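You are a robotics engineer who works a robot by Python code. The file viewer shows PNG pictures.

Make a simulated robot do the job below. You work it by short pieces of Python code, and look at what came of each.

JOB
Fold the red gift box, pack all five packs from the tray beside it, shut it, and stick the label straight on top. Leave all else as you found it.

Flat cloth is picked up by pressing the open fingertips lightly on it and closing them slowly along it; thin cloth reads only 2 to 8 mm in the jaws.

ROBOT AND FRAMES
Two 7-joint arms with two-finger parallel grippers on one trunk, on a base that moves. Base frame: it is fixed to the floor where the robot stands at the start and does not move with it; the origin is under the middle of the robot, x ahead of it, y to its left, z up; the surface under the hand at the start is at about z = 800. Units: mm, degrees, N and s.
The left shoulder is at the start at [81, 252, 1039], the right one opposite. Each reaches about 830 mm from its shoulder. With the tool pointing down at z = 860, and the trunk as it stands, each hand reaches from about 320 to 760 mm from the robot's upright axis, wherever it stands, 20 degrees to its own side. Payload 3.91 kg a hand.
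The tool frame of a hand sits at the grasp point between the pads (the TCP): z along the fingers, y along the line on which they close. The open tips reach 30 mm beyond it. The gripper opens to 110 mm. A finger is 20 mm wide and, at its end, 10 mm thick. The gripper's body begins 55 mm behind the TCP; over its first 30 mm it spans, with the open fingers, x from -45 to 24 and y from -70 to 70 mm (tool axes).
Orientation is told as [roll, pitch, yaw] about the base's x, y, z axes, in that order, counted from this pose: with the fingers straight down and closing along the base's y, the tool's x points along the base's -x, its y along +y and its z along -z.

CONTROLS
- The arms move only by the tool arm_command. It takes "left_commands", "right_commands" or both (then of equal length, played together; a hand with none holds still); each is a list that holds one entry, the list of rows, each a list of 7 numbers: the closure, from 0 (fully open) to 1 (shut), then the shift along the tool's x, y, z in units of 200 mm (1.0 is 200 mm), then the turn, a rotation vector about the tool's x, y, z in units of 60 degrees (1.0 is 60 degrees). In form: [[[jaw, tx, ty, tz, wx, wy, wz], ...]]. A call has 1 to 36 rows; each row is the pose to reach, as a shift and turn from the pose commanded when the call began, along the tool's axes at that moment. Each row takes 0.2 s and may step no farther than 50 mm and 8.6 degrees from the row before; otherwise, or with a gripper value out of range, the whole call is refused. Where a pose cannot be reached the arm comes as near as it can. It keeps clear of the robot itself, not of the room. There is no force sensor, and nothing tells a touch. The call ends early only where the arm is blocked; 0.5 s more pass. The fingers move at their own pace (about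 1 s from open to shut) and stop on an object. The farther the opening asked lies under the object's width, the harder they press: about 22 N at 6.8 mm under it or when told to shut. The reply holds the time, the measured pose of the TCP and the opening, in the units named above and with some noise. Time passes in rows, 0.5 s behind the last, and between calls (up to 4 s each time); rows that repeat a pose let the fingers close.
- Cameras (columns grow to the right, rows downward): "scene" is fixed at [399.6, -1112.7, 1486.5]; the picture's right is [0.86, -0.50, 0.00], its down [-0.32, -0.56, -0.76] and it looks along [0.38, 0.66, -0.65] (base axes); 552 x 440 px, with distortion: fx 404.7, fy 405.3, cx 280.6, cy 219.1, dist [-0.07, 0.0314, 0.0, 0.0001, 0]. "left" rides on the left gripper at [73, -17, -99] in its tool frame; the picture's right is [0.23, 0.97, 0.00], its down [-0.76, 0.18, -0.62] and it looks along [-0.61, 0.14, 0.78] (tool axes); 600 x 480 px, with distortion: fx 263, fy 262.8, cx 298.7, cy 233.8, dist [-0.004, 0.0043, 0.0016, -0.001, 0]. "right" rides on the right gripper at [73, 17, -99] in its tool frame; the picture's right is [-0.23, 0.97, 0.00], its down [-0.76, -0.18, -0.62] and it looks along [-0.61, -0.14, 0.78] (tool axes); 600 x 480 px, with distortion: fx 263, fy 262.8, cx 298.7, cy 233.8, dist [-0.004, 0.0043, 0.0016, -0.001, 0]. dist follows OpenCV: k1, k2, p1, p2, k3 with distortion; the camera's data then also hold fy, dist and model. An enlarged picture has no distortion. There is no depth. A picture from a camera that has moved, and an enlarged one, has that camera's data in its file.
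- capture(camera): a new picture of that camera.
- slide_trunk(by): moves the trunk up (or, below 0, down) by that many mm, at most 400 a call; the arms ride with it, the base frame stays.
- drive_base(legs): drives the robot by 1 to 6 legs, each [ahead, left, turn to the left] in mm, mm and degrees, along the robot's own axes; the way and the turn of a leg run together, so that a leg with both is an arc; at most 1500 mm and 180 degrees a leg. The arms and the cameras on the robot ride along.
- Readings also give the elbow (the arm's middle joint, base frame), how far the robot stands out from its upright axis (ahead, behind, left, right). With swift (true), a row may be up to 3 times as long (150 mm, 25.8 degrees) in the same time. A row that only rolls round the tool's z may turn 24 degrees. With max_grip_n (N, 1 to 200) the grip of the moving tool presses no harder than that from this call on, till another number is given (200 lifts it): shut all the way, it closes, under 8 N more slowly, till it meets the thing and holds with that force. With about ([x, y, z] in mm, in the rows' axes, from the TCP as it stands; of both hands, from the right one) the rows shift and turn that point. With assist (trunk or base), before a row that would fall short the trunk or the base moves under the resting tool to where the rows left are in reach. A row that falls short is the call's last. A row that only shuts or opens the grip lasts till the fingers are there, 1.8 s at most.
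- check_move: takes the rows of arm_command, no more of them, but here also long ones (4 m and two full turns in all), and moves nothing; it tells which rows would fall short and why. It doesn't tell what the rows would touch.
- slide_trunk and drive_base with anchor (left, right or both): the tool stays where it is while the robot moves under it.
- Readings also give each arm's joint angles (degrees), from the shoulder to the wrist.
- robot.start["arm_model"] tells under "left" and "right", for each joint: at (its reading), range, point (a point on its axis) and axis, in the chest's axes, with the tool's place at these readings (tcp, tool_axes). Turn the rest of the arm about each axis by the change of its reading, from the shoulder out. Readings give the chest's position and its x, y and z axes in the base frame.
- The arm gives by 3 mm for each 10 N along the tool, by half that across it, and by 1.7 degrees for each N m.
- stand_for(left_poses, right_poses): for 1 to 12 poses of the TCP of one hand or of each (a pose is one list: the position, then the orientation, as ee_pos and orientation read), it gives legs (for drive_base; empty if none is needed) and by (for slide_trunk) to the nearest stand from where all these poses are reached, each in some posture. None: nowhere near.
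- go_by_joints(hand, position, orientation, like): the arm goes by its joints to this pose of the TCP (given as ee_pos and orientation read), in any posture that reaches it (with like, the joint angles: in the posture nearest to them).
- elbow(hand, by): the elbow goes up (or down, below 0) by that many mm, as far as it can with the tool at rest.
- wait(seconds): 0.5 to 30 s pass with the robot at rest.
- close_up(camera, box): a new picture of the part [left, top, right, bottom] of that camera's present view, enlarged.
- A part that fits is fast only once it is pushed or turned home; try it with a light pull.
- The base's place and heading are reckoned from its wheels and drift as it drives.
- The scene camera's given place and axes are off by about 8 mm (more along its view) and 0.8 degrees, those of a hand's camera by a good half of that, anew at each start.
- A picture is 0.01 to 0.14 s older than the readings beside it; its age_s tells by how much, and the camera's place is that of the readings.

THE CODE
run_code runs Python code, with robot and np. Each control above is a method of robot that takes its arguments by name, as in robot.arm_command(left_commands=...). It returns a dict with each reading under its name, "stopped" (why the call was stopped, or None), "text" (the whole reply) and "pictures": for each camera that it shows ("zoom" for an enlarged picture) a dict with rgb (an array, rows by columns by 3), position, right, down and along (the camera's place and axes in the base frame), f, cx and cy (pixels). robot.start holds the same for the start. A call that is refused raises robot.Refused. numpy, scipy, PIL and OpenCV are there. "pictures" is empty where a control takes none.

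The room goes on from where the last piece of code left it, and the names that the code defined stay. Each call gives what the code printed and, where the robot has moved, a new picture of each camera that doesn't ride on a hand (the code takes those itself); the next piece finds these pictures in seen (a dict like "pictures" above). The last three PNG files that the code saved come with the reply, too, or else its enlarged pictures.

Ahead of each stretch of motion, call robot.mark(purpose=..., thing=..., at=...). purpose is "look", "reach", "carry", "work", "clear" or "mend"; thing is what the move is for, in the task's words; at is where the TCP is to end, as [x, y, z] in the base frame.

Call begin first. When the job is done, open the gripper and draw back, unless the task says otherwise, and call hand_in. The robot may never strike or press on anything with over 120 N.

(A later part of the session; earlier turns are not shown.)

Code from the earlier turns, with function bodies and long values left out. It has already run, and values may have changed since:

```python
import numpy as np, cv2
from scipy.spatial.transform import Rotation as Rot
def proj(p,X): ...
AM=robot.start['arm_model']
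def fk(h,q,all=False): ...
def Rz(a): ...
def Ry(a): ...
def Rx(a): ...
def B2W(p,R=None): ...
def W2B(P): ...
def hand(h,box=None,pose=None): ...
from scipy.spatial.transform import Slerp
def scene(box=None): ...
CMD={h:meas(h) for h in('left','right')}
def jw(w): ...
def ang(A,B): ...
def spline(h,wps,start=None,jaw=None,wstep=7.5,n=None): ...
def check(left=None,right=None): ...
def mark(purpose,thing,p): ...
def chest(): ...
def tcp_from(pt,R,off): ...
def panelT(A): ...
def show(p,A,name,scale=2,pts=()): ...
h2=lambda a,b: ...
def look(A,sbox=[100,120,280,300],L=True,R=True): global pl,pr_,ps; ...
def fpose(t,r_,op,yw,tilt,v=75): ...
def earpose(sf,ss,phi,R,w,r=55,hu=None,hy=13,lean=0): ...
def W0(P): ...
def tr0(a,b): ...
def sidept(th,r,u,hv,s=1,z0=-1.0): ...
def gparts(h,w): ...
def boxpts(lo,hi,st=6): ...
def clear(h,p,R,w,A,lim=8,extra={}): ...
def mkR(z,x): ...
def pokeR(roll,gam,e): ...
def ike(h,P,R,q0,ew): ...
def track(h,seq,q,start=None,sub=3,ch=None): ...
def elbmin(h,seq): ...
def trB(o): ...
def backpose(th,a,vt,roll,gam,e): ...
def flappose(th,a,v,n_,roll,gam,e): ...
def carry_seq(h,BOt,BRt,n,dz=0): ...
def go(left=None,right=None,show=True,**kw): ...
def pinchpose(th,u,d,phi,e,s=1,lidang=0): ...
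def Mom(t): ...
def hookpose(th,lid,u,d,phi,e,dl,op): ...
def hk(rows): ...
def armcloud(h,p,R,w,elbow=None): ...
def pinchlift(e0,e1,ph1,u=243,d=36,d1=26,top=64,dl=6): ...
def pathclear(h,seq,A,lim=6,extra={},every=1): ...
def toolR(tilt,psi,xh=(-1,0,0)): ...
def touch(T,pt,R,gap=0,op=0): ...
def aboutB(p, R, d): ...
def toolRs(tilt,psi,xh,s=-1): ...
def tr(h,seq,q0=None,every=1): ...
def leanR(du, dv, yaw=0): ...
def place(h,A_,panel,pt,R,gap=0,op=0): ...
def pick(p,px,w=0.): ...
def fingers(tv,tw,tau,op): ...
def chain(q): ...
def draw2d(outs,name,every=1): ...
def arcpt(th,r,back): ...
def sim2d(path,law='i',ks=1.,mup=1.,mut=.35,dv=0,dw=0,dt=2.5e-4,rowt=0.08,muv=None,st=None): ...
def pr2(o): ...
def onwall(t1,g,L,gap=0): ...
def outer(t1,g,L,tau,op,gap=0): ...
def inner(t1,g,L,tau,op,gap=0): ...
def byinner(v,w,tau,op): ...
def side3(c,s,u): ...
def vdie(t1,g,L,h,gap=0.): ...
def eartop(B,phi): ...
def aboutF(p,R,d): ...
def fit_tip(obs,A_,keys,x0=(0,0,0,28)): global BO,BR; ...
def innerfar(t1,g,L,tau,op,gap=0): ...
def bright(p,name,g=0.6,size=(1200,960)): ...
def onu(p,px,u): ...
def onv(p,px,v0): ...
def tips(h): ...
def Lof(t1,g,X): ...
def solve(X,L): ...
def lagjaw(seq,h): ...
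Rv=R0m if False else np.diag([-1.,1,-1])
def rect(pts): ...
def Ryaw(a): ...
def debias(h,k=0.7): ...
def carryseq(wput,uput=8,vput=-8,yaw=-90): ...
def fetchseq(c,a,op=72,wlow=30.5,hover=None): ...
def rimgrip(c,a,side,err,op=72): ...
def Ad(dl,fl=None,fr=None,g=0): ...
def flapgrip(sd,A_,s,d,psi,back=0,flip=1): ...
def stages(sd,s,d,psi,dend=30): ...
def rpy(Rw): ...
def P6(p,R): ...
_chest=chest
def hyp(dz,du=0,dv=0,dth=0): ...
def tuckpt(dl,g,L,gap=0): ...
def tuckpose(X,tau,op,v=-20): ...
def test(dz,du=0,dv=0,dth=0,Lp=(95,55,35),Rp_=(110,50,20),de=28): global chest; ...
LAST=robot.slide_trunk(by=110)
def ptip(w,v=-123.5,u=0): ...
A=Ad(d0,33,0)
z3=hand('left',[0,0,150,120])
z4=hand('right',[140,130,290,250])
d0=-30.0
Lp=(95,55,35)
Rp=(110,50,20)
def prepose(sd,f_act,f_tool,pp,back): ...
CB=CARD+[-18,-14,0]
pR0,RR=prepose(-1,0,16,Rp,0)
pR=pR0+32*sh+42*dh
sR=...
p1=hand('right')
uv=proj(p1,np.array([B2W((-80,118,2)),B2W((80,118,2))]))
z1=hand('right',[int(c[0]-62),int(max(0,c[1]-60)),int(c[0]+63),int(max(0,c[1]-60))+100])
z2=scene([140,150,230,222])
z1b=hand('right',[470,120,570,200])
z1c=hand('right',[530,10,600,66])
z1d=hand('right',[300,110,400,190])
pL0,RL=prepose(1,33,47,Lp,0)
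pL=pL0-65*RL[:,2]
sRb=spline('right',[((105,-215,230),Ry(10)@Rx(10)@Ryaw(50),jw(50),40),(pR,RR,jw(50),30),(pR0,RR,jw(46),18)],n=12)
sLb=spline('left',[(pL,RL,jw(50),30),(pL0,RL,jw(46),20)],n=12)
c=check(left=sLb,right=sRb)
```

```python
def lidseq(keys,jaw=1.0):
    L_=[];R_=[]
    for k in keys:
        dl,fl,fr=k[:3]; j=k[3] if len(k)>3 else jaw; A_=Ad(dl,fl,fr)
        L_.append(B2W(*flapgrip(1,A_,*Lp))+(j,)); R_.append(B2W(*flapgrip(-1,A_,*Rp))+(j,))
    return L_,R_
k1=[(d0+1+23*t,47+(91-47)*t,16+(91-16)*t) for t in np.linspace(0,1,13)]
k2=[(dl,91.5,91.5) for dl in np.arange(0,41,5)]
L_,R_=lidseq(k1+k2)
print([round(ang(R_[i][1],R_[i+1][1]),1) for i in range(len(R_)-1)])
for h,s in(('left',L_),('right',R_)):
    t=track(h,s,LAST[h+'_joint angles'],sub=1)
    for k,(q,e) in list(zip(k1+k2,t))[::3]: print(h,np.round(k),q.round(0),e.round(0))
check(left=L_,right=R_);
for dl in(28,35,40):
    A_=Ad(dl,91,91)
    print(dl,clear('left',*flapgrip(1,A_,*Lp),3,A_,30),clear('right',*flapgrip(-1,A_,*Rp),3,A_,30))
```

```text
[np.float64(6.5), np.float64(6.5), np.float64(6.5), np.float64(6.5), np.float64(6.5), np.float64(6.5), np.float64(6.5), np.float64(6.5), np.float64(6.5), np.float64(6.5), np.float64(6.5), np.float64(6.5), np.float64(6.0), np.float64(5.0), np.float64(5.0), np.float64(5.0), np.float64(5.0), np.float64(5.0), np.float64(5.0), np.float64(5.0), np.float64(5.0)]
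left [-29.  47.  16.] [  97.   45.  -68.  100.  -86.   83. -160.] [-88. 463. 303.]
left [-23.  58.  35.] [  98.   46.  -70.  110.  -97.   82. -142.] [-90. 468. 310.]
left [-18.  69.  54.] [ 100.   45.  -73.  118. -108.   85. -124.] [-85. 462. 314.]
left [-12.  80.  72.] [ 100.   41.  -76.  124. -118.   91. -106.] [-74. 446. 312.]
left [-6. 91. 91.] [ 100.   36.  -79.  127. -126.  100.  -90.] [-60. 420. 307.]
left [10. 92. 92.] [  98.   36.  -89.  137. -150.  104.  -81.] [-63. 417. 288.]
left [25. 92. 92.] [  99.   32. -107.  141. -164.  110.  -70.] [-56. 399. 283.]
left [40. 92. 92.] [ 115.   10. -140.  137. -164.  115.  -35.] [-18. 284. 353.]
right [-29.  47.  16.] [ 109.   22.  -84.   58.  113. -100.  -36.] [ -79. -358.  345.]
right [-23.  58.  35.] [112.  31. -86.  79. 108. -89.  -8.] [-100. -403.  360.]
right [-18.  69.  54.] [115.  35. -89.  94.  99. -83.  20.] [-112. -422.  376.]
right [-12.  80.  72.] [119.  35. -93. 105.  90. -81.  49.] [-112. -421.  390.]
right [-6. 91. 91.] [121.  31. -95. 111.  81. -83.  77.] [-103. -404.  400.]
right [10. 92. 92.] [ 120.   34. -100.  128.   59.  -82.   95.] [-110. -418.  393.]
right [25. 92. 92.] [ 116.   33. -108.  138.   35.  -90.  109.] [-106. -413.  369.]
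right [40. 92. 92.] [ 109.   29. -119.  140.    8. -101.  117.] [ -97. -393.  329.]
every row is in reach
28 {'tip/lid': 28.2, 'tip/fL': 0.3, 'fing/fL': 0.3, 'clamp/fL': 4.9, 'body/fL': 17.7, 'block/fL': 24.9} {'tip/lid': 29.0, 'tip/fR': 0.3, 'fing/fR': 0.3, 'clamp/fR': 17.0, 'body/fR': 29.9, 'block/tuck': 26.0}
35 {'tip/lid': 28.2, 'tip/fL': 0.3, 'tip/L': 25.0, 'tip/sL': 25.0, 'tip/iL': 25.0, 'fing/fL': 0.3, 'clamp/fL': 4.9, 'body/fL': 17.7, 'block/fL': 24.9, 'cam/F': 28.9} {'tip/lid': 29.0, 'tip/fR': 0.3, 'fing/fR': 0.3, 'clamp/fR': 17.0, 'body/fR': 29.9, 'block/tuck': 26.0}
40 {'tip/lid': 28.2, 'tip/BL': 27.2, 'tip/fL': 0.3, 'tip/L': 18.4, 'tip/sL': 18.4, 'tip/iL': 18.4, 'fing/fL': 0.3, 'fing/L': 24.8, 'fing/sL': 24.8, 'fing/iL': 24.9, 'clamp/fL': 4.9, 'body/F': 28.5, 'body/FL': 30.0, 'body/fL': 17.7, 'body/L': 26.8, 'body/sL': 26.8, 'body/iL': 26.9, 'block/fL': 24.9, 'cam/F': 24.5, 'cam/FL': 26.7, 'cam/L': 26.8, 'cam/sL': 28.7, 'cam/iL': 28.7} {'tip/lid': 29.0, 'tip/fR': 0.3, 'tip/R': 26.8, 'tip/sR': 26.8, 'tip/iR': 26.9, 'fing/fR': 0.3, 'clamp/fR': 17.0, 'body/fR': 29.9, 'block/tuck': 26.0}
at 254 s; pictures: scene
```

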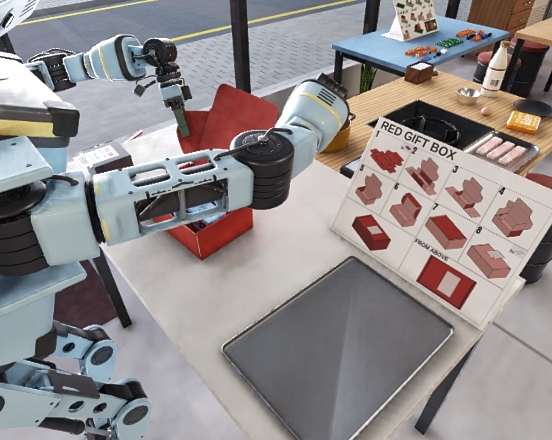

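```python
print(LAST['text']); print(AM['left']['range'])
def test2(poses,h,q,du=0,dz=110,dv=0,dth=0,ew=330):
    global chest
    chest=lambda:hyp(dz,du,dv,dth)
    try:
        for p,R in poses:
            q,e1,e2=ike(h,*B2W(p,R),q,ew); cp,cR=chest(); el=W2B(cp+cR@fk(h,q,True)[2][3])
            print(h[0],np.round(p),q.round(0),round(e1,1),round(e2,1),'elb',el.round(0))
    finally: chest=_chest
de=32
A_=Ad(de,91,91); pe,Re=flapgrip(1,A_,*Lp); T=panelT(A_)['fL']; dhL=T[:3,1]; shL=T[:3,0]
PL=[flapgrip(1,Ad(dl,91,91),*Lp) for dl in(-6,15,de)]+[(pe+46*dhL+10*shL,Re),(pe+46*dhL+10*shL+[0,75,0],Re),(np.array([50,143,110.]),Rx(-24)@Rv)]
PR=[flapgrip(-1,Ad(dl,91,91),*Rp) for dl in(-6,15,de)]+[tuckpose(tuckpt(dl,g,60),tau,95)[:2] for dl,g,tau in[(de,0,0),(de,65,0),(45,105,0),(63,105,7)]]+[(np.array([-40,-20,114.]),Ryaw(90))]
for du in(0,-100,-130):
    print('du',du); test2(PL,'left',np.array([100,36,-79,127,-126,100,-90.]),du,ew=300); test2(PR,'right',np.array([121,31,-95,111,81,-83,77.]),du,ew=400)
cp,cR=chest(); print('shoulders',W2B(cp+cR@fk('left',np.array(LAST['left_joint angles']),True)[2][1]),W2B(cp+cR@fk('right',np.array(LAST['right_joint angles']),True)[2][1]))
print(W2B(cp+cR@fk('left',np.array(LAST['left_joint angles']),True)[2][5]))
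```

```text
time: 254.2
left_ee_pos: [670.9, -112.3, 981.3]
left_orientation: [-20.3, -11.2, -18.8]
left_width: 46.5
left_joint angles: [96.7, 44.6, -68.0, 96.7, -85.1, 84.2, -163.0]
left_elbow: [399.4, 122.7, 1101.9]
right_ee_pos: [795.8, -421.6, 980.4]
right_orientation: [28.7, -9.6, 82.2]
right_width: 45.6
right_joint angles: [109.4, 18.7, -84.4, 49.2, 112.4, -102.0, -39.7]
right_elbow: [631.4, -644.8, 1144.7]
left joints allow a turn about the tool's z of: [10.0, -330.0]
right joints allow a turn about the tool's z of: [220.0, -130.0]
trunk travel left (down, up): [-427.0, 88.0]
robot x, y, heading: [195.8, -395.2, 11.7]
stands out: [721.0, 280.0, 543.0, 400.0]
chest position: [232.8, -389.0, 1175.3]
chest axes: [[0.8967, 0.1836, -0.4027], [-0.2006, 0.9797, 0.0], [0.3945, 0.0808, 0.9153]]
[[-66.0, 170.0], [-23.0, 147.0], [-147.0, 147.0], [2.0, 144.0], [-164.0, 164.0], [-115.0, 115.0], [-172.0, 172.0]]
du 0
l [ 44. 117. 183.] [ 101.   36.  -78.  128. -127.  101.  -91.] 0.0 0.0 elb [-57. 419. 300.]
l [ 11. 117. 160.] [ 104.   34.  -98.  140. -156.  105.  -74.] 0.0 0.0 elb [-53. 412. 300.]
l [ -8. 117. 134.] [ 124.   13. -136.  140. -163.  111.  -36.] 0.1 0.1 elb [-15. 299. 390.]
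l [-53. 116. 118.] [ 128.   -5. -146.  142. -151.  114.  -13.] 0.1 0.0 elb [-23. 197. 409.]
l [-53. 191. 118.] [ 123.   14. -146.  143. -163.  114.  -27.] 28.1 6.1 elb [-16. 309. 379.]
l [ 50. 143. 110.] [  99.   50.  -83.  112.  -92.   66. -117.] 0.0 0.0 elb [-104.  487.  300.]
r [  51. -117.  197.] [123.  32. -95. 112.  81. -83.  78.] 0.0 0.0 elb [ -99. -406.  400.]
r [  12. -117.  176.] [ 124.   34. -106.  133.   52.  -82.  102.] 0.0 0.0 elb [-106. -416.  400.]
r [ -12. -117.  149.] [ 125.   27. -123.  141.   25.  -91.  123.] 0.0 0.0 elb [ -87. -384.  400.]
r [ 21. -20. 300.] [ 120.   13.  -74.   96.   96. -106.  -10.] 0.0 0.0 elb [ -59. -305.  400.]
r [ -8. -20. 242.] [121.  16. -84. 105.  96. -95.  -5.] 0.0 0.0 elb [ -63. -322.  400.]
r [ -8. -20. 174.] [123.  16. -97. 106.  94. -83.  -5.] 0.0 0.0 elb [ -63. -322.  400.]
r [-24. -20. 132.] [ 123.   15. -105.  114.   84.  -75.    5.] 0.0 0.0 elb [ -62. -318.  400.]
r [-40. -20. 114.] [ 124.   14. -109.  112.   90.  -72.    2.] 0.0 0.0 elb [ -60. -313.  400.]
du -100
l [ 44. 117. 183.] [ 102.   31.  -75.  107. -129.   93. -106.] 0.0 0.0 elb [-146.  403.  300.]
l [ 11. 117. 160.] [ 103.   35.  -92.  122. -154.   91.  -87.] 0.0 0.0 elb [-155.  422.  300.]
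l [ -8. 117. 134.] [ 129.   17. -137.  125. -163.   91.  -42.] 0.1 0.1 elb [-121.  330.  420.]
l [-53. 116. 118.] [ 127.   13. -139.  130. -163.   99.  -36.] 0.1 0.1 elb [-116.  306.  407.]
l [-53. 191. 118.] [ 133.   20. -146.  135. -163.   96.  -34.] 7.3 5.6 elb [-128.  351.  433.]
l [ 50. 143. 110.] [ 101.   39.  -82.   87.  -86.   70. -132.] 0.0 0.0 elb [-165.  441.  300.]
r [  51. -117.  197.] [123.  25. -97.  88.  84. -79.  61.] 0.0 0.0 elb [-180. -363.  400.]
r [  12. -117.  176.] [ 124.   32. -105.  113.   55.  -72.   87.] 0.0 0.0 elb [-199. -399.  400.]
r [ -12. -117.  149.] [ 125.   30. -119.  124.   27.  -75.  111.] 0.0 0.0 elb [-195. -392.  400.]
r [ 21. -20. 300.] [ 120.    6.  -74.   70.   88. -107.  -30.] 0.0 0.0 elb [-152. -259.  400.]
r [ -8. -20. 242.] [121.  12. -86.  82.  94. -96. -23.] 0.0 0.0 elb [-157. -289.  400.]
r [ -8. -20. 174.] [123.  12. -99.  83.  97. -83. -23.] 0.0 0.0 elb [-156. -288.  400.]
r [-24. -20. 132.] [ 123.   13. -107.   93.   89.  -73.  -14.] 0.0 0.0 elb [-158. -297.  400.]
r [-40. -20. 114.] [ 124.   11. -110.   91.   97.  -71.  -18.] 0.0 0.0 elb [-157. -289.  400.]
du -130
l [ 44. 117. 183.] [ 102.   29.  -74.  100. -129.   91. -110.] 0.0 0.0 elb [-171.  394.  300.]
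l [ 11. 117. 160.] [ 103.   34.  -90.  116. -154.   87.  -90.] 0.0 0.0 elb [-182.  419.  300.]
l [ -8. 117. 134.] [ 129.   18. -136.  120. -163.   86.  -45.] 0.1 0.1 elb [-152.  337.  420.]
l [-53. 116. 118.] [ 128.   14. -139.  125. -163.   93.  -38.] 0.1 0.1 elb [-148.  313.  414.]
l [-53. 191. 118.] [ 134.   21. -146.  131. -163.   90.  -36.] 6.5 5.3 elb [-160.  358.  440.]
l [ 50. 143. 110.] [ 102.   35.  -81.   77.  -85.   71. -137.] 0.0 0.0 elb [-183.  422.  300.]
r [  51. -117.  197.] [123.  22. -98.  80.  85. -78.  56.] 0.0 0.0 elb [-203. -344.  400.]
r [  12. -117.  176.] [ 124.   30. -106.  106.   57.  -69.   83.] 0.0 0.0 elb [-224. -389.  400.]
r [ -12. -117.  149.] [ 125.   30. -119.  118.   29.  -70.  108.] 0.0 0.0 elb [-223. -387.  400.]
r [ 21. -20. 300.] [ 120.    3.  -72.   60.   84. -107.  -37.] 0.0 0.0 elb [-181. -236.  400.]
r [ -8. -20. 242.] [121.   9. -86.  74.  93. -96. -29.] 0.0 0.0 elb [-184. -272.  400.]
r [ -8. -20. 174.] [ 123.    9. -100.   75.   99.  -83.  -29.] 0.0 0.0 elb [-184. -271.  400.]
r [-24. -20. 132.] [ 123.   11. -108.   85.   92.  -72.  -20.] 0.0 0.0 elb [-186. -284.  400.]
r [-40. -20. 114.] [ 124.    9. -112.   83.  100.  -71.  -24.] 0.0 0.0 elb [-185. -275.  400.]
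shoulders [-351.41  267.73  367.25] [-388.86 -234.89  367.25]
[118.06 238.66 355.64]
at 254 s; pictures: none, as the robot has not moved
```

```python
def tuckposeL(X,tau,op,v=20,yaw=90):
    R=Ry(-tau)@Ryaw(yaw); yv=R[:,1]; s=-np.sign(yv[0])
    return tcp_from((X[0],v,X[1]),R,(0,s*op/2,30)),R,jw(op)
de=33
for Lq,Rq_ in[((108,50,20),(92,56,40))]:
    A_=Ad(de,91,91); pe,Re=flapgrip(-1,A_,*Rq_); T=panelT(A_)['fR']; dhR=-T[:3,1]; shR=T[:3,0]
    PR=[flapgrip(-1,Ad(dl,f,f),*Rq_) for dl,f in((d0+1,16),(-18,54),(-6,91),(15,91),(de,91))]+[(pe+46*dhR+10*shR,Re),(pe+46*dhR+10*shR+[0,-75,0],Re),(np.array([50,-143,110.]),Rx(24)@Rv)]
    PL=[flapgrip(1,Ad(dl,f,f),*Lq) for dl,f in((d0+1,47),(-18,69),(-6,91),(15,91),(de,91))]+[tuckposeL(tuckpt(dl,g,60),tau,95)[:2] for dl,g,tau in[(de,0,0),(de,65,0),(45,105,0),(63,105,7)]]+[(np.array([-40,20,114.]),Ryaw(90))]
    for du in(0,-100):
        print('du',du); test2(PL,'left',np.array(LAST['left_joint angles']),du,ew=320); test2(PR,'right',np.array(LAST['right_joint angles']),du,ew=350)
    for g in(55,65,75,85,95): print(g,{k:v for k,v in clear('right',pe,Re,3,Ad(de,91,91,g),25).items() if 'fR' not in k})
```

```text
du 0
l [109. 152. 195.] [ 105.   36.  -71.   87.  -81.   98. -164.] 0.0 0.0 elb [-53. 419. 320.]
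l [ 78. 136. 200.] [ 104.   38.  -71.  105.  -95.   97. -130.] 0.0 0.0 elb [-58. 429. 320.]
l [ 50. 117. 195.] [ 105.   35.  -75.  118. -109.  100.  -96.] 0.0 0.0 elb [-50. 414. 320.]
l [ 13. 117. 174.] [ 106.   36.  -89.  136. -133.  100.  -79.] 0.0 0.0 elb [-54. 421. 320.]
l [-12. 117. 146.] [ 109.   31. -110.  143. -160.  107.  -63.] 0.0 0.0 elb [-41. 392. 320.]
l [ 17.  20. 298.] [113.  14. -65. 100. -89. 114.  -0.] 0.0 0.0 elb [-15. 299. 360.]
l [-10.  20. 239.] [106.  16. -68. 108. -94. 111.   4.] 0.0 0.0 elb [-19. 309. 320.]
l [ -8.  20. 174.] [107.  19. -80. 109. -97.  99.   3.] 0.0 0.0 elb [-22. 325. 320.]
l [-24.  20. 132.] [ 108.   19.  -90.  115. -105.   92.   10.] 0.0 0.0 elb [-22. 328. 320.]
l [-40.  20. 114.] [ 108.   19.  -93.  114. -100.   88.    9.] 0.0 0.0 elb [-22. 328. 320.]
r [ 120. -171.  170.] [113.  36. -94.  73. 130. -76. -39.] 0.0 0.0 elb [-112. -428.  350.]
r [  74. -151.  184.] [112.  47. -87. 112.  85. -64.  29.] 0.0 0.0 elb [-153. -475.  350.]
r [  43. -117.  180.] [113.  35. -92. 126.  51. -88.  90.] 0.0 0.0 elb [-107. -420.  350.]
r [  11. -117.  157.] [ 115.   32. -112.  138.   19.  -94.  111.] 0.0 0.0 elb [ -99. -408.  350.]
r [  -8. -117.  129.] [ 117.   19. -135.  137.   -3. -109.  130.] 0.0 0.0 elb [ -69. -346.  350.]
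r [ -52. -116.  112.] [ 100.   26. -127.  140.  -18. -114.  115.] 0.3 0.1 elb [-101. -377.  262.]
r [ -52. -191.  112.] [ 114.   32. -146.  143.  -21. -110.  130.] 2.8 0.6 elb [-105. -415.  330.]
r [  50. -143.  110.] [ 113.   43. -101.  104.  100.  -58.   52.] 0.0 0.0 elb [-136. -458.  350.]
du -100
l [109. 152. 195.] [ 107.   23.  -68.   61.  -90.  100. -171.] 13.0 7.1 elb [-126.  359.  326.]
l [ 78. 136. 200.] [ 105.   26.  -68.   78. -100.   98. -147.] 0.0 0.0 elb [-132.  377.  320.]
l [ 50. 117. 195.] [ 106.   28.  -73.   94. -112.   97. -113.] 0.0 0.0 elb [-135.  385.  320.]
l [ 13. 117. 174.] [ 106.   35.  -86.  117. -133.   90.  -94.] 0.0 0.0 elb [-149.  420.  320.]
l [-12. 117. 146.] [ 108.   34. -103.  126. -158.   91.  -76.] 0.0 0.0 elb [-149.  418.  320.]
l [ 17.  20. 298.] [ 113.    8.  -63.   75. -100.  114.  -21.] 0.0 0.0 elb [-113.  272.  365.]
l [-10.  20. 239.] [ 106.   11.  -65.   86. -103.  112.  -16.] 0.0 0.0 elb [-117.  288.  320.]
l [ -8.  20. 174.] [ 107.   14.  -78.   86. -100.   99.  -16.] 0.0 0.0 elb [-118.  305.  320.]
l [-24.  20. 132.] [ 108.   17.  -87.   95. -105.   90.   -8.] 0.0 0.0 elb [-119.  320.  320.]
l [-40.  20. 114.] [108.  16. -90.  93. -98.  88.  -9.] 0.0 0.0 elb [-119.  318.  320.]
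r [ 120. -171.  170.] [111.   6. -80.  11. 118. -98. -62.] 3.1 1.1 elb [-152. -259.  341.]
r [  74. -151.  184.] [ 116.   -3. -106.    3.  129.  -95.  -35.] 60.1 22.0 elb [-150. -203.  356.]
r [  43. -117.  180.] [ 117.  -19. -121.    3.  110.  -92.   21.] 95.6 35.2 elb [-168. -117.  355.]
r [  11. -117.  157.] [ 114.   33. -107.  120.   22.  -78.  100.] 0.0 0.0 elb [-202. -406.  350.]
r [  -8. -117.  129.] [ 116.   26. -127.  122.   -3.  -88.  122.] 0.0 0.0 elb [-185. -375.  350.]
r [ -52. -116.  112.] [ 117.   22. -134.  127.   -4.  -97.  129.] 0.0 0.0 elb [-176. -356.  350.]
r [ -52. -191.  112.] [ 117.   39. -136.  131.  -15.  -88.  125.] 0.0 0.0 elb [-225. -438.  350.]
r [  50. -143.  110.] [ 114.   31. -101.   76.  111.  -63.   34.] 0.0 0.0 elb [-196. -395.  349.]
55 {'block/tuck': 20.9, 'cam/F': 23.1}
65 {'block/tuck': 8.8, 'cam/F': 23.1, 'wrist/tuck': 23.8}
75 {'body/tuck': 17.5, 'block/tuck': -1.8, 'cam/F': 23.1}
85 {'clamp/tuck': 23.1, 'body/tuck': 7.5, 'block/tuck': -9.4, 'cam/F': 23.1}
95 {'fing/tuck': 21.7, 'clamp/tuck': 11.1, 'body/tuck': -0.9, 'block/tuck': -1.4, 'cam/F': 23.1}
at 254 s; pictures: none, as the robot has not moved
```

```python
de=31
for Lq in[(80,58,26),(84,58,28),(88,57,30)]:
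    A_=Ad(de,91,91); pe,Re=flapgrip(1,A_,*Lq); T=panelT(A_)['fL']; dhL=T[:3,1]; shL=T[:3,0]
    print(Lq,pe.round(0))
    for g in(0,55,62,70): print(g,{k:v for k,v in clear('left',pe,Re,3,Ad(de,91,91,g),16).items() if k not in('tip/fL','fing/fL')})
    # exit
    R1=Ry(6)@Re; p1=pe+34*dhL+26*shL
    R2=Rx(-14)@Ry(22)@Re; p2=p1+[10,62,2]
    PL=[flapgrip(1,Ad(dl,f,f),*Lq) for dl,f in((d0+1,47),(-18,69),(-6,91),(15,91),(de,91))]+[(p1,R1),(p2,R2),(np.array([50,143,110.]),Rx(-24)@Rv)]
    test2(PL,'left',np.array(LAST['left_joint angles']),0,ew=320)
    print(R1[:,2].round(2),clear('left',p1,R1,12,Ad(de,91,91,62),16),clear('left',p2,R2,12,Ad(de,91,91,62),16))
```

```text
(80, 58, 26) [ -2. 117. 121.]
0 {'tip/L': 12.4, 'tip/sL': 12.4, 'tip/iL': 12.4, 'clamp/fL': 0.3, 'body/fL': 5.1, 'block/fL': 9.8}
55 {'tip/L': 12.4, 'tip/sL': 12.4, 'tip/iL': 12.4, 'clamp/fL': 0.3, 'body/fL': 5.1, 'block/tuck': 8.6, 'block/fL': 9.8, 'wrist/tuck': 9.0}
62 {'tip/L': 12.4, 'tip/sL': 12.4, 'tip/iL': 12.4, 'clamp/fL': 0.3, 'body/fL': 5.1, 'block/tuck': 0.3, 'block/fL': 9.8, 'wrist/tuck': 1.3}
70 {'tip/L': 12.4, 'tip/sL': 12.4, 'tip/iL': 12.4, 'clamp/fL': 0.3, 'body/tuck': 8.9, 'body/fL': 5.1, 'block/tuck': -6.6, 'block/fL': 9.8, 'wrist/tuck': 3.1}
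l [ 90. 157. 173.] [ 104.   42.  -76.   97.  -81.   87. -161.] 0.0 0.0 elb [-73. 453. 320.]
l [ 62. 138. 175.] [ 104.   42.  -76.  114. -100.   88. -126.] 0.0 0.0 elb [-72. 452. 320.]
l [ 39. 117. 168.] [ 106.   36.  -83.  123. -117.   96.  -91.] 0.0 0.0 elb [-54. 421. 320.]
l [ 12. 117. 145.] [ 108.   35.  -99.  137. -145.   98.  -73.] 0.0 0.0 elb [-51. 416. 320.]
l [ -2. 117. 121.] [ 115.   25. -124.  139. -163.  104.  -53.] 0.0 0.0 elb [-28. 366. 346.]
l [-45. 116. 126.] [ 110.   25. -116.  143. -157.  111.  -54.] 4.9 1.2 elb [-30. 361. 319.]
l [-35. 178. 128.] [ 104.   56.  -99.  143. -141.   77.  -76.] 20.7 4.7 elb [-124.  513.  320.]
l [ 50. 143. 110.] [ 105.   50.  -90.  112.  -90.   62. -117.] 0.0 0.0 elb [-100.  488.  320.]
[ 0.78  0.01 -0.63] {'tip/fL': 4.9, 'tip/L': 15.2, 'tip/sL': 15.2, 'tip/iL': 15.3, 'fing/fL': 10.1, 'block/tuck': 8.7} {}
(84, 58, 28) [ -4. 117. 125.]
0 {'clamp/fL': 0.3, 'body/fL': 9.0, 'block/fL': 14.1}
55 {'clamp/fL': 0.3, 'body/fL': 9.0, 'block/tuck': 7.7, 'block/fL': 14.1, 'wrist/tuck': 11.0}
62 {'clamp/fL': 0.3, 'body/fL': 9.0, 'block/tuck': -0.9, 'block/fL': 14.1, 'wrist/tuck': 3.9}
70 {'clamp/fL': 0.3, 'body/tuck': 10.5, 'body/fL': 9.0, 'block/tuck': -7.2, 'block/fL': 14.1, 'wrist/tuck': 7.9}
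l [ 92. 157. 176.] [ 104.   43.  -75.   98.  -82.   86. -161.] 0.0 0.0 elb [-76. 457. 320.]
l [ 63. 138. 179.] [ 104.   43.  -76.  115. -101.   87. -125.] 0.0 0.0 elb [-74. 455. 320.]
l [ 40. 117. 172.] [ 106.   36.  -82.  124. -118.   96.  -90.] 0.0 0.0 elb [-54. 422. 320.]
l [ 11. 117. 149.] [ 108.   35. -100.  138. -147.   99.  -73.] 0.0 0.0 elb [-51. 414. 320.]
l [ -4. 117. 125.] [ 118.   23. -127.  140. -163.  106.  -49.] 0.0 0.0 elb [-24. 352. 358.]
l [-47. 116. 129.] [ 110.   23. -118.  143. -159.  113.  -53.] 6.7 1.6 elb [-28. 352. 319.]
l [-37. 178. 131.] [ 104.   55.  -99.  143. -142.   78.  -75.] 25.6 5.7 elb [-120.  509.  320.]
l [ 50. 143. 110.] [ 105.   50.  -90.  112.  -90.   62. -117.] 0.0 0.0 elb [-100.  488.  320.]
[ 0.8   0.01 -0.6 ] {'tip/fL': 4.8, 'fing/fL': 10.0, 'block/tuck': 9.8} {}
(88, 57, 30) [ -5. 117. 128.]
0 {'clamp/fL': 0.4, 'body/fL': 12.3}
55 {'clamp/fL': 0.4, 'body/fL': 12.3, 'block/tuck': 7.6, 'wrist/tuck': 12.2}
62 {'clamp/fL': 0.4, 'body/fL': 12.3, 'block/tuck': -0.2, 'wrist/tuck': 7.6}
70 {'clamp/fL': 0.4, 'body/tuck': 11.0, 'body/fL': 12.3, 'block/tuck': -6.8, 'wrist/tuck': 12.1}
l [ 95. 156. 180.] [ 104.   44.  -75.   98.  -82.   84. -161.] 0.0 0.0 elb [-78. 460. 320.]
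l [ 65. 138. 183.] [ 104.   43.  -75.  116. -103.   87. -125.] 0.0 0.0 elb [-76. 458. 320.]
l [ 41. 117. 176.] [ 106.   36.  -82.  125. -120.   97.  -90.] 0.0 0.0 elb [-54. 422. 320.]
l [ 11. 117. 153.] [ 108.   35. -100.  139. -149.  101.  -72.] 0.0 0.0 elb [-50. 413. 320.]
l [ -5. 117. 128.] [ 120.   20. -129.  140. -163.  107.  -45.] 0.1 0.1 elb [-21. 340. 369.]
l [-48. 116. 133.] [ 112.   21. -120.  143. -158.  114.  -49.] 8.0 2.0 elb [-23. 338. 331.]
l [-38. 178. 135.] [ 105.   54.  -99.  143. -143.   80.  -74.] 30.0 6.5 elb [-116.  505.  320.]
l [ 50. 143. 110.] [ 104.   50.  -90.  112.  -90.   62. -117.] 0.0 0.0 elb [-100.  488.  320.]
[ 0.82  0.01 -0.57] {'tip/fL': 4.8, 'fing/fL': 9.1, 'block/tuck': 9.6} {}
at 254 s; pictures: none, as the robot has not moved
```

```python
Lq=(92,56,32); de=31
A_=Ad(de,91,91); pe,Re=flapgrip(1,A_,*Lq); T=panelT(A_)['fL']; dhL=T[:3,1]; shL=T[:3,0]
R1=Ry(6)@Re; p1=pe+34*dhL+26*shL; R2=Rx(-14)@Ry(22)@Re; p2=p1+[10,62,2]
def labR(yaw,pitch,side=1):
    z=Rz(yaw)@np.array([np.cos(np.radians(pitch)),0,-np.sin(np.radians(pitch))]); x=Rz(yaw)@np.array([0,side,0.]); return mkR(z,x)
PL=[flapgrip(1,Ad(dl,f,f),*Lq) for dl,f in((-6,91),(15,91),(de,91))]+[(p1,R1),(p2,R2),(np.array([50,143,110.]),Rx(-24)@Rv)]
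for du in(-120,-160):
    print('du',du); test2(PL,'left',np.array([106,36,-82,125,-120,97,-90.]),du,ew=320)
    for side in(1,-1):
        print('side',side)
        test2([(np.array([-100,350,200.]),labR(-16,50,side)),(np.array([-170,405,82.]),labR(-16,12,side)),(np.array([-128,395,70.]),labR(-16,12,side)),(np.array([-80,0,102.]),labR(0,8,side)),(np.array([-72,20,102.]),labR(-35,8,side))],'left',np.array([104,50,-90,112,-120,62,-117.-side*60]),du,ew=230)
    test2([tuckpose(tuckpt(dl,g,60),tau,80)[:2] for dl,g,tau in[(de,0,0),(de,65,0),(45,105,-6),(63,105,10)]],'right',np.array([121,12,-86,82,94,-96,-23.]),du,ew=400)
```

```text
du -120
l [ 43. 117. 180.] [ 106.   30.  -80.  100. -123.   89. -107.] 0.0 0.0 elb [-159.  398.  320.]
l [ 11. 117. 157.] [ 107.   34.  -95.  117. -148.   86.  -87.] 0.0 0.0 elb [-168.  419.  320.]
l [ -7. 117. 132.] [ 124.   24. -127.  121. -163.   86.  -55.] 0.1 0.1 elb [-147.  370.  390.]
l [-49. 116. 137.] [ 110.   32. -110.  129. -163.   94.  -69.] 0.0 0.0 elb [-162.  408.  325.]
l [-39. 178. 139.] [ 105.   53.  -95.  130. -147.   70.  -81.] 0.0 0.0 elb [-231.  509.  320.]
l [ 50. 143. 110.] [ 106.   36.  -89.   81.  -80.   66. -136.] 0.0 0.0 elb [-174.  430.  320.]
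side 1
l [-100.  350.  200.] [ 155.   67. -146.  143. -148.   66. -171.] 46.8 19.3 elb [-316.  567.  439.]
l [-170.  405.   82.] [ 140.   86. -146.  143. -163.   62. -171.] 60.1 43.3 elb [-398.  604.  361.]
l [-128.  395.   70.] [ 139.   83. -146.  136. -163.   50. -171.] 49.1 40.5 elb [-382.  601.  368.]
l [-80.   0. 102.] [ 117.   -9. -137.  110. -163.  112. -126.] 0.1 0.0 elb [-148.  181.  347.]
l [-72.  20. 102.] [ 135.  -12. -146.  122. -163.   90. -119.] 26.5 19.8 elb [-161.  168.  447.]
side -1
l [-100.  350.  200.] [ 169.   95. -146.  141. -121.   59.  -46.] 0.2 0.1 elb [-429.  609.  346.]
l [-170.  405.   82.] [ 112.  101. -146.  130.  -82.  -44. -129.] 0.0 0.0 elb [-492.  610.  348.]
l [-128.  395.   70.] [  97.   90. -131.  125.  -74.  -49. -129.] 0.1 0.0 elb [-428.  608.  343.]
l [-80.   0. 102.] [  94.    8. -115.  110.  -16. -112. -159.] 0.0 0.0 elb [-163.  272.  230.]
l [-72.  20. 102.] [  90.   33. -110.  120.  -36.  -64. -166.] 0.0 0.0 elb [-197.  418.  230.]
r [ 16. -20. 302.] [ 120.    5.  -73.   65.   86. -108.  -34.] 0.0 0.0 elb [-171. -247.  400.]
r [-13. -20. 244.] [121.  11. -86.  78.  94. -96. -26.] 0.0 0.0 elb [-175. -281.  400.]
r [-13. -20. 170.] [ 123.    8. -102.   73.  105.  -85.  -31.] 0.0 0.0 elb [-173. -267.  400.]
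r [-33. -20. 133.] [ 123.   13. -107.   93.   86.  -72.  -13.] 0.0 0.0 elb [-178. -296.  400.]
du -160
l [ 43. 117. 180.] [ 106.   27.  -79.   90. -123.   86. -114.] 0.0 0.0 elb [-192.  382.  320.]
l [ 11. 117. 157.] [ 107.   32.  -93.  109. -147.   81.  -91.] 0.0 0.0 elb [-204.  412.  320.]
l [ -7. 117. 132.] [ 122.   25. -124.  114. -163.   80.  -60.] 0.1 0.1 elb [-187.  377.  381.]
l [-49. 116. 137.] [ 109.   32. -106.  122. -163.   88.  -74.] 0.0 0.0 elb [-204.  413.  320.]
l [-39. 178. 139.] [ 105.   51.  -94.  122. -144.   67.  -86.] 0.0 0.0 elb [-261.  501.  320.]
l [ 50. 143. 110.] [ 107.   30.  -88.   67.  -77.   69. -143.] 0.0 0.0 elb [-199.  400.  319.]
side 1
l [-100.  350.  200.] [ 154.   67. -146.  140. -153.   62. -171.] 37.5 19.0 elb [-356.  571.  436.]
l [-170.  405.   82.] [ 141.   85. -146.  137. -163.   52. -171.] 51.4 40.3 elb [-430.  605.  366.]
l [-128.  395.   70.] [ 140.   80. -146.  129. -163.   41. -171.] 41.3 37.5 elb [-407.  599.  375.]
l [-80.   0. 102.] [ 118.   -8. -138.  104. -163.  105. -127.] 0.1 0.1 elb [-186.  189.  358.]
l [-72.  20. 102.] [ 135.   -9. -146.  116. -163.   81. -122.] 25.4 21.6 elb [-196.  187.  449.]
side -1
l [-100.  350.  200.] [  36.   64.   -2.  134. -124.   79.  -60.] 0.0 0.0 elb [-431.  575.  230.]
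l [-170.  405.   82.] [ -21.   44.   18.  127. -163.    4.  -63.] 0.0 0.0 elb [-641.  528.  189.]
l [-128.  395.   70.] [  -9.   45.   10.  121. -163.    7.  -64.] 0.1 0.0 elb [-600.  527.  163.]
l [-80.   0. 102.] [  13.  -22.  -17.  104. -163.    1. -131.] 20.2 19.6 elb [-562.  149.   67.]
l [-72.  20. 102.] [  19.  -22.   -8.  114. -150.   42. -142.] 0.0 0.0 elb [-527.  150.   62.]
r [ 16. -20. 302.] [ 120.   -2.  -69.   49.   78. -108.  -45.] 0.0 0.0 elb [-211. -208.  401.]
r [-13. -20. 244.] [121.   6. -86.  65.  93. -96. -35.] 0.0 0.0 elb [-212. -254.  400.]
r [-13. -20. 170.] [ 123.    3. -105.   59.  108.  -85.  -41.] 0.0 0.0 elb [-211. -235.  400.]
r [-33. -20. 133.] [ 123.   10. -108.   83.   90.  -70.  -21.] 0.0 0.0 elb [-215. -278.  400.]
at 254 s; pictures: none, as the robot has not moved
```

```python
Lp=(92,56,32); Rp=(110,50,20)
def lidseq(keys,jaw=1.0,offL=(0,0,0),offR=(0,0,0)):
    L_=[];R_=[]
    for k in keys:
        dl,fl,fr=k[:3]; j=k[3] if len(k)>3 else jaw; A_=Ad(dl,fl,fr)
        p,R=flapgrip(1,A_,*Lp); L_.append(B2W(p+offL,R)+(j,)); p,R=flapgrip(-1,A_,*Rp); R_.append(B2W(p+offR,R)+(j,))
    return L_,R_
oL=np.array([1.5,-0.7,-1.7]); oR=np.array([-0.5,-0.4,-2.6])
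k1=[(d0+1+23*t,47+(91-47)*t,16+(91-16)*t) for t in np.linspace(0,1,13)]
L_,R_=lidseq(k1,offL=oL,offR=oR)
def lerp(h,tgt,jaws):
    P0,R0_=CMD[h]; sl=Slerp([0,1],Rot.from_matrix([R0_,tgt[1]])); n=len(jaws)
    return [(P0+(tgt[0]-P0)*(i+1)/n,sl((i+1)/n).as_matrix(),jaws[i]) for i in range(n)]
js=[jw(30),jw(14),1.0]
sL_=lerp('left',L_[0],js)+[L_[0]]+L_[1:5]; sR_=lerp('right',R_[0],js)+[R_[0]]+R_[1:5]
c=check(left=sL_,right=sR_)
if 'every row' in c['text']:
    mark('work','side flaps of the lid',W2B(R_[-1][0]))
    r=go(left=sL_,right=sR_)
    A=Ad(*k1[4]); look(A,[130,60,330,270])
```

```text
every row is in reach
["left joints allow a turn about the tool's z of: [30.0, -310.0]", "right joints allow a turn about the tool's z of: [190.0, -170.0]"]
left at [ 77.1 143.2 188.3] err [-0.7 -0.2  4. ] rot [-0.4 -0.7 -0.3] w 2.8 q [ 100.   45.  -72.  112.  -98.   84. -137.] elb [-86. 463. 314.]
right at [  98.1 -155.2  196.4] err [0.4 0.5 2.2] rot [ 0.4 -0.3  0.6] w 2.4 q [114.  33. -88.  85. 106. -86.   1.] elb [-106. -411.  369.]
t 256.1 stopped None chest [231.3, -389.7, 1173.9]
at 256 s; pictures: scene, a.png, b.png, c.png
```

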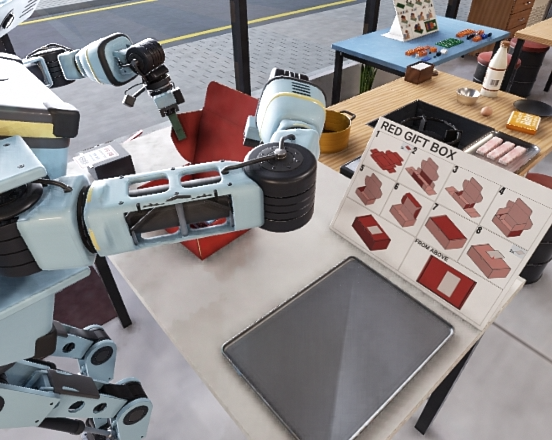

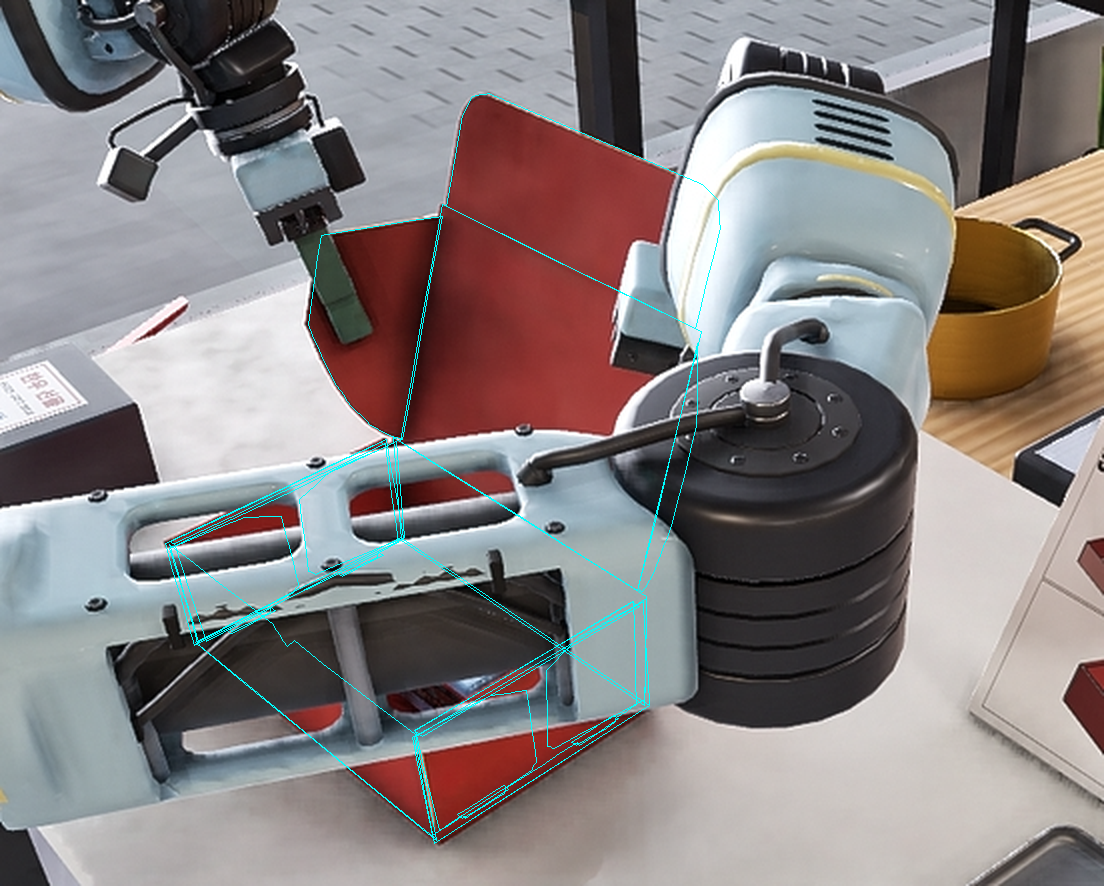

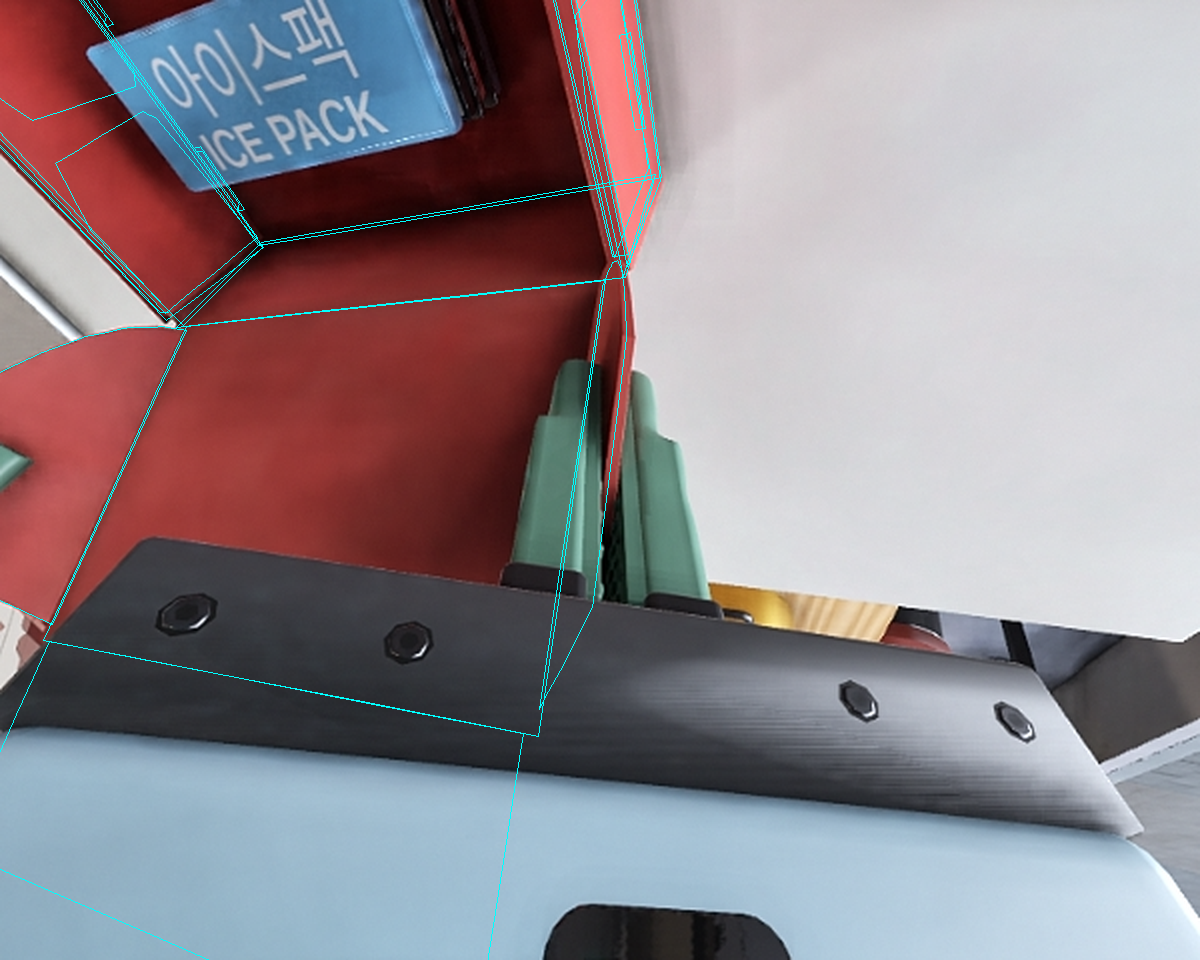

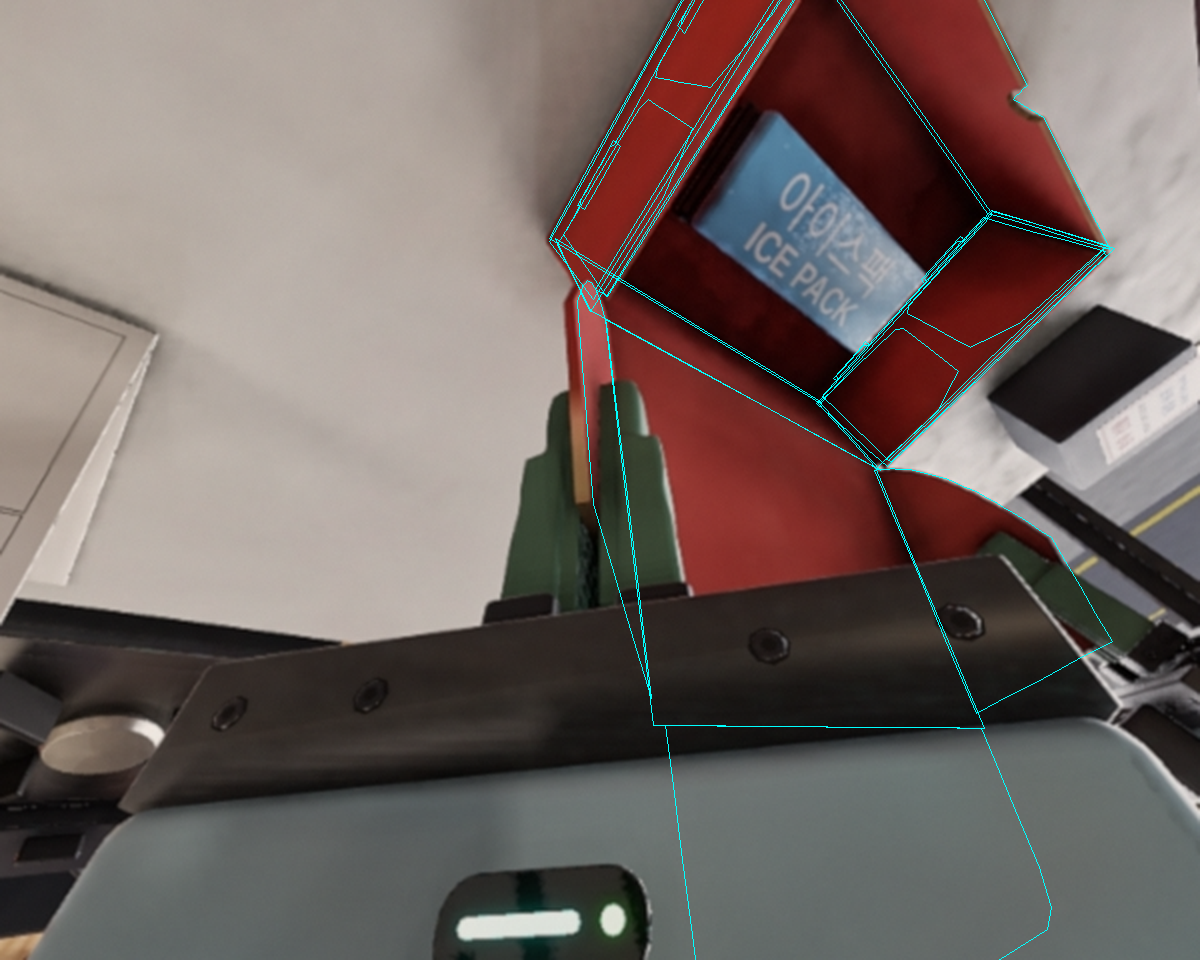

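```python
oL=np.array([1.2,-0.3,-2.7])
L_,R_=lidseq(k1[5:],offL=oL,offR=oR)
r=go(left=L_,right=R_)
A=Ad(*k1[-1]); look(A,[130,60,330,270])
```

```text
["left joints allow a turn about the tool's z of: [90.0, -270.0]", "right joints allow a turn about the tool's z of: [90.0, -250.0]"]
left at [ 42.8 115.3 182. ] err [-1.1 -1.   5. ] rot [-0.2 -0.7 -0.5] w 2.8 q [ 102.   37.  -80.  126. -123.   99.  -91.] elb [-61. 420. 311.]
right at [  50.4 -117.2  196.4] err [ 0.4 -0.   2. ] rot [-0.  -0.7  0.2] w 2.4 q [123.  32. -97. 112.  82. -81.  78.] elb [-104. -405.  407.]
t 258.1 stopped None chest [232.1, -388.8, 1172.1]
at 258 s; pictures: scene, a.png, b.png, c.png
```

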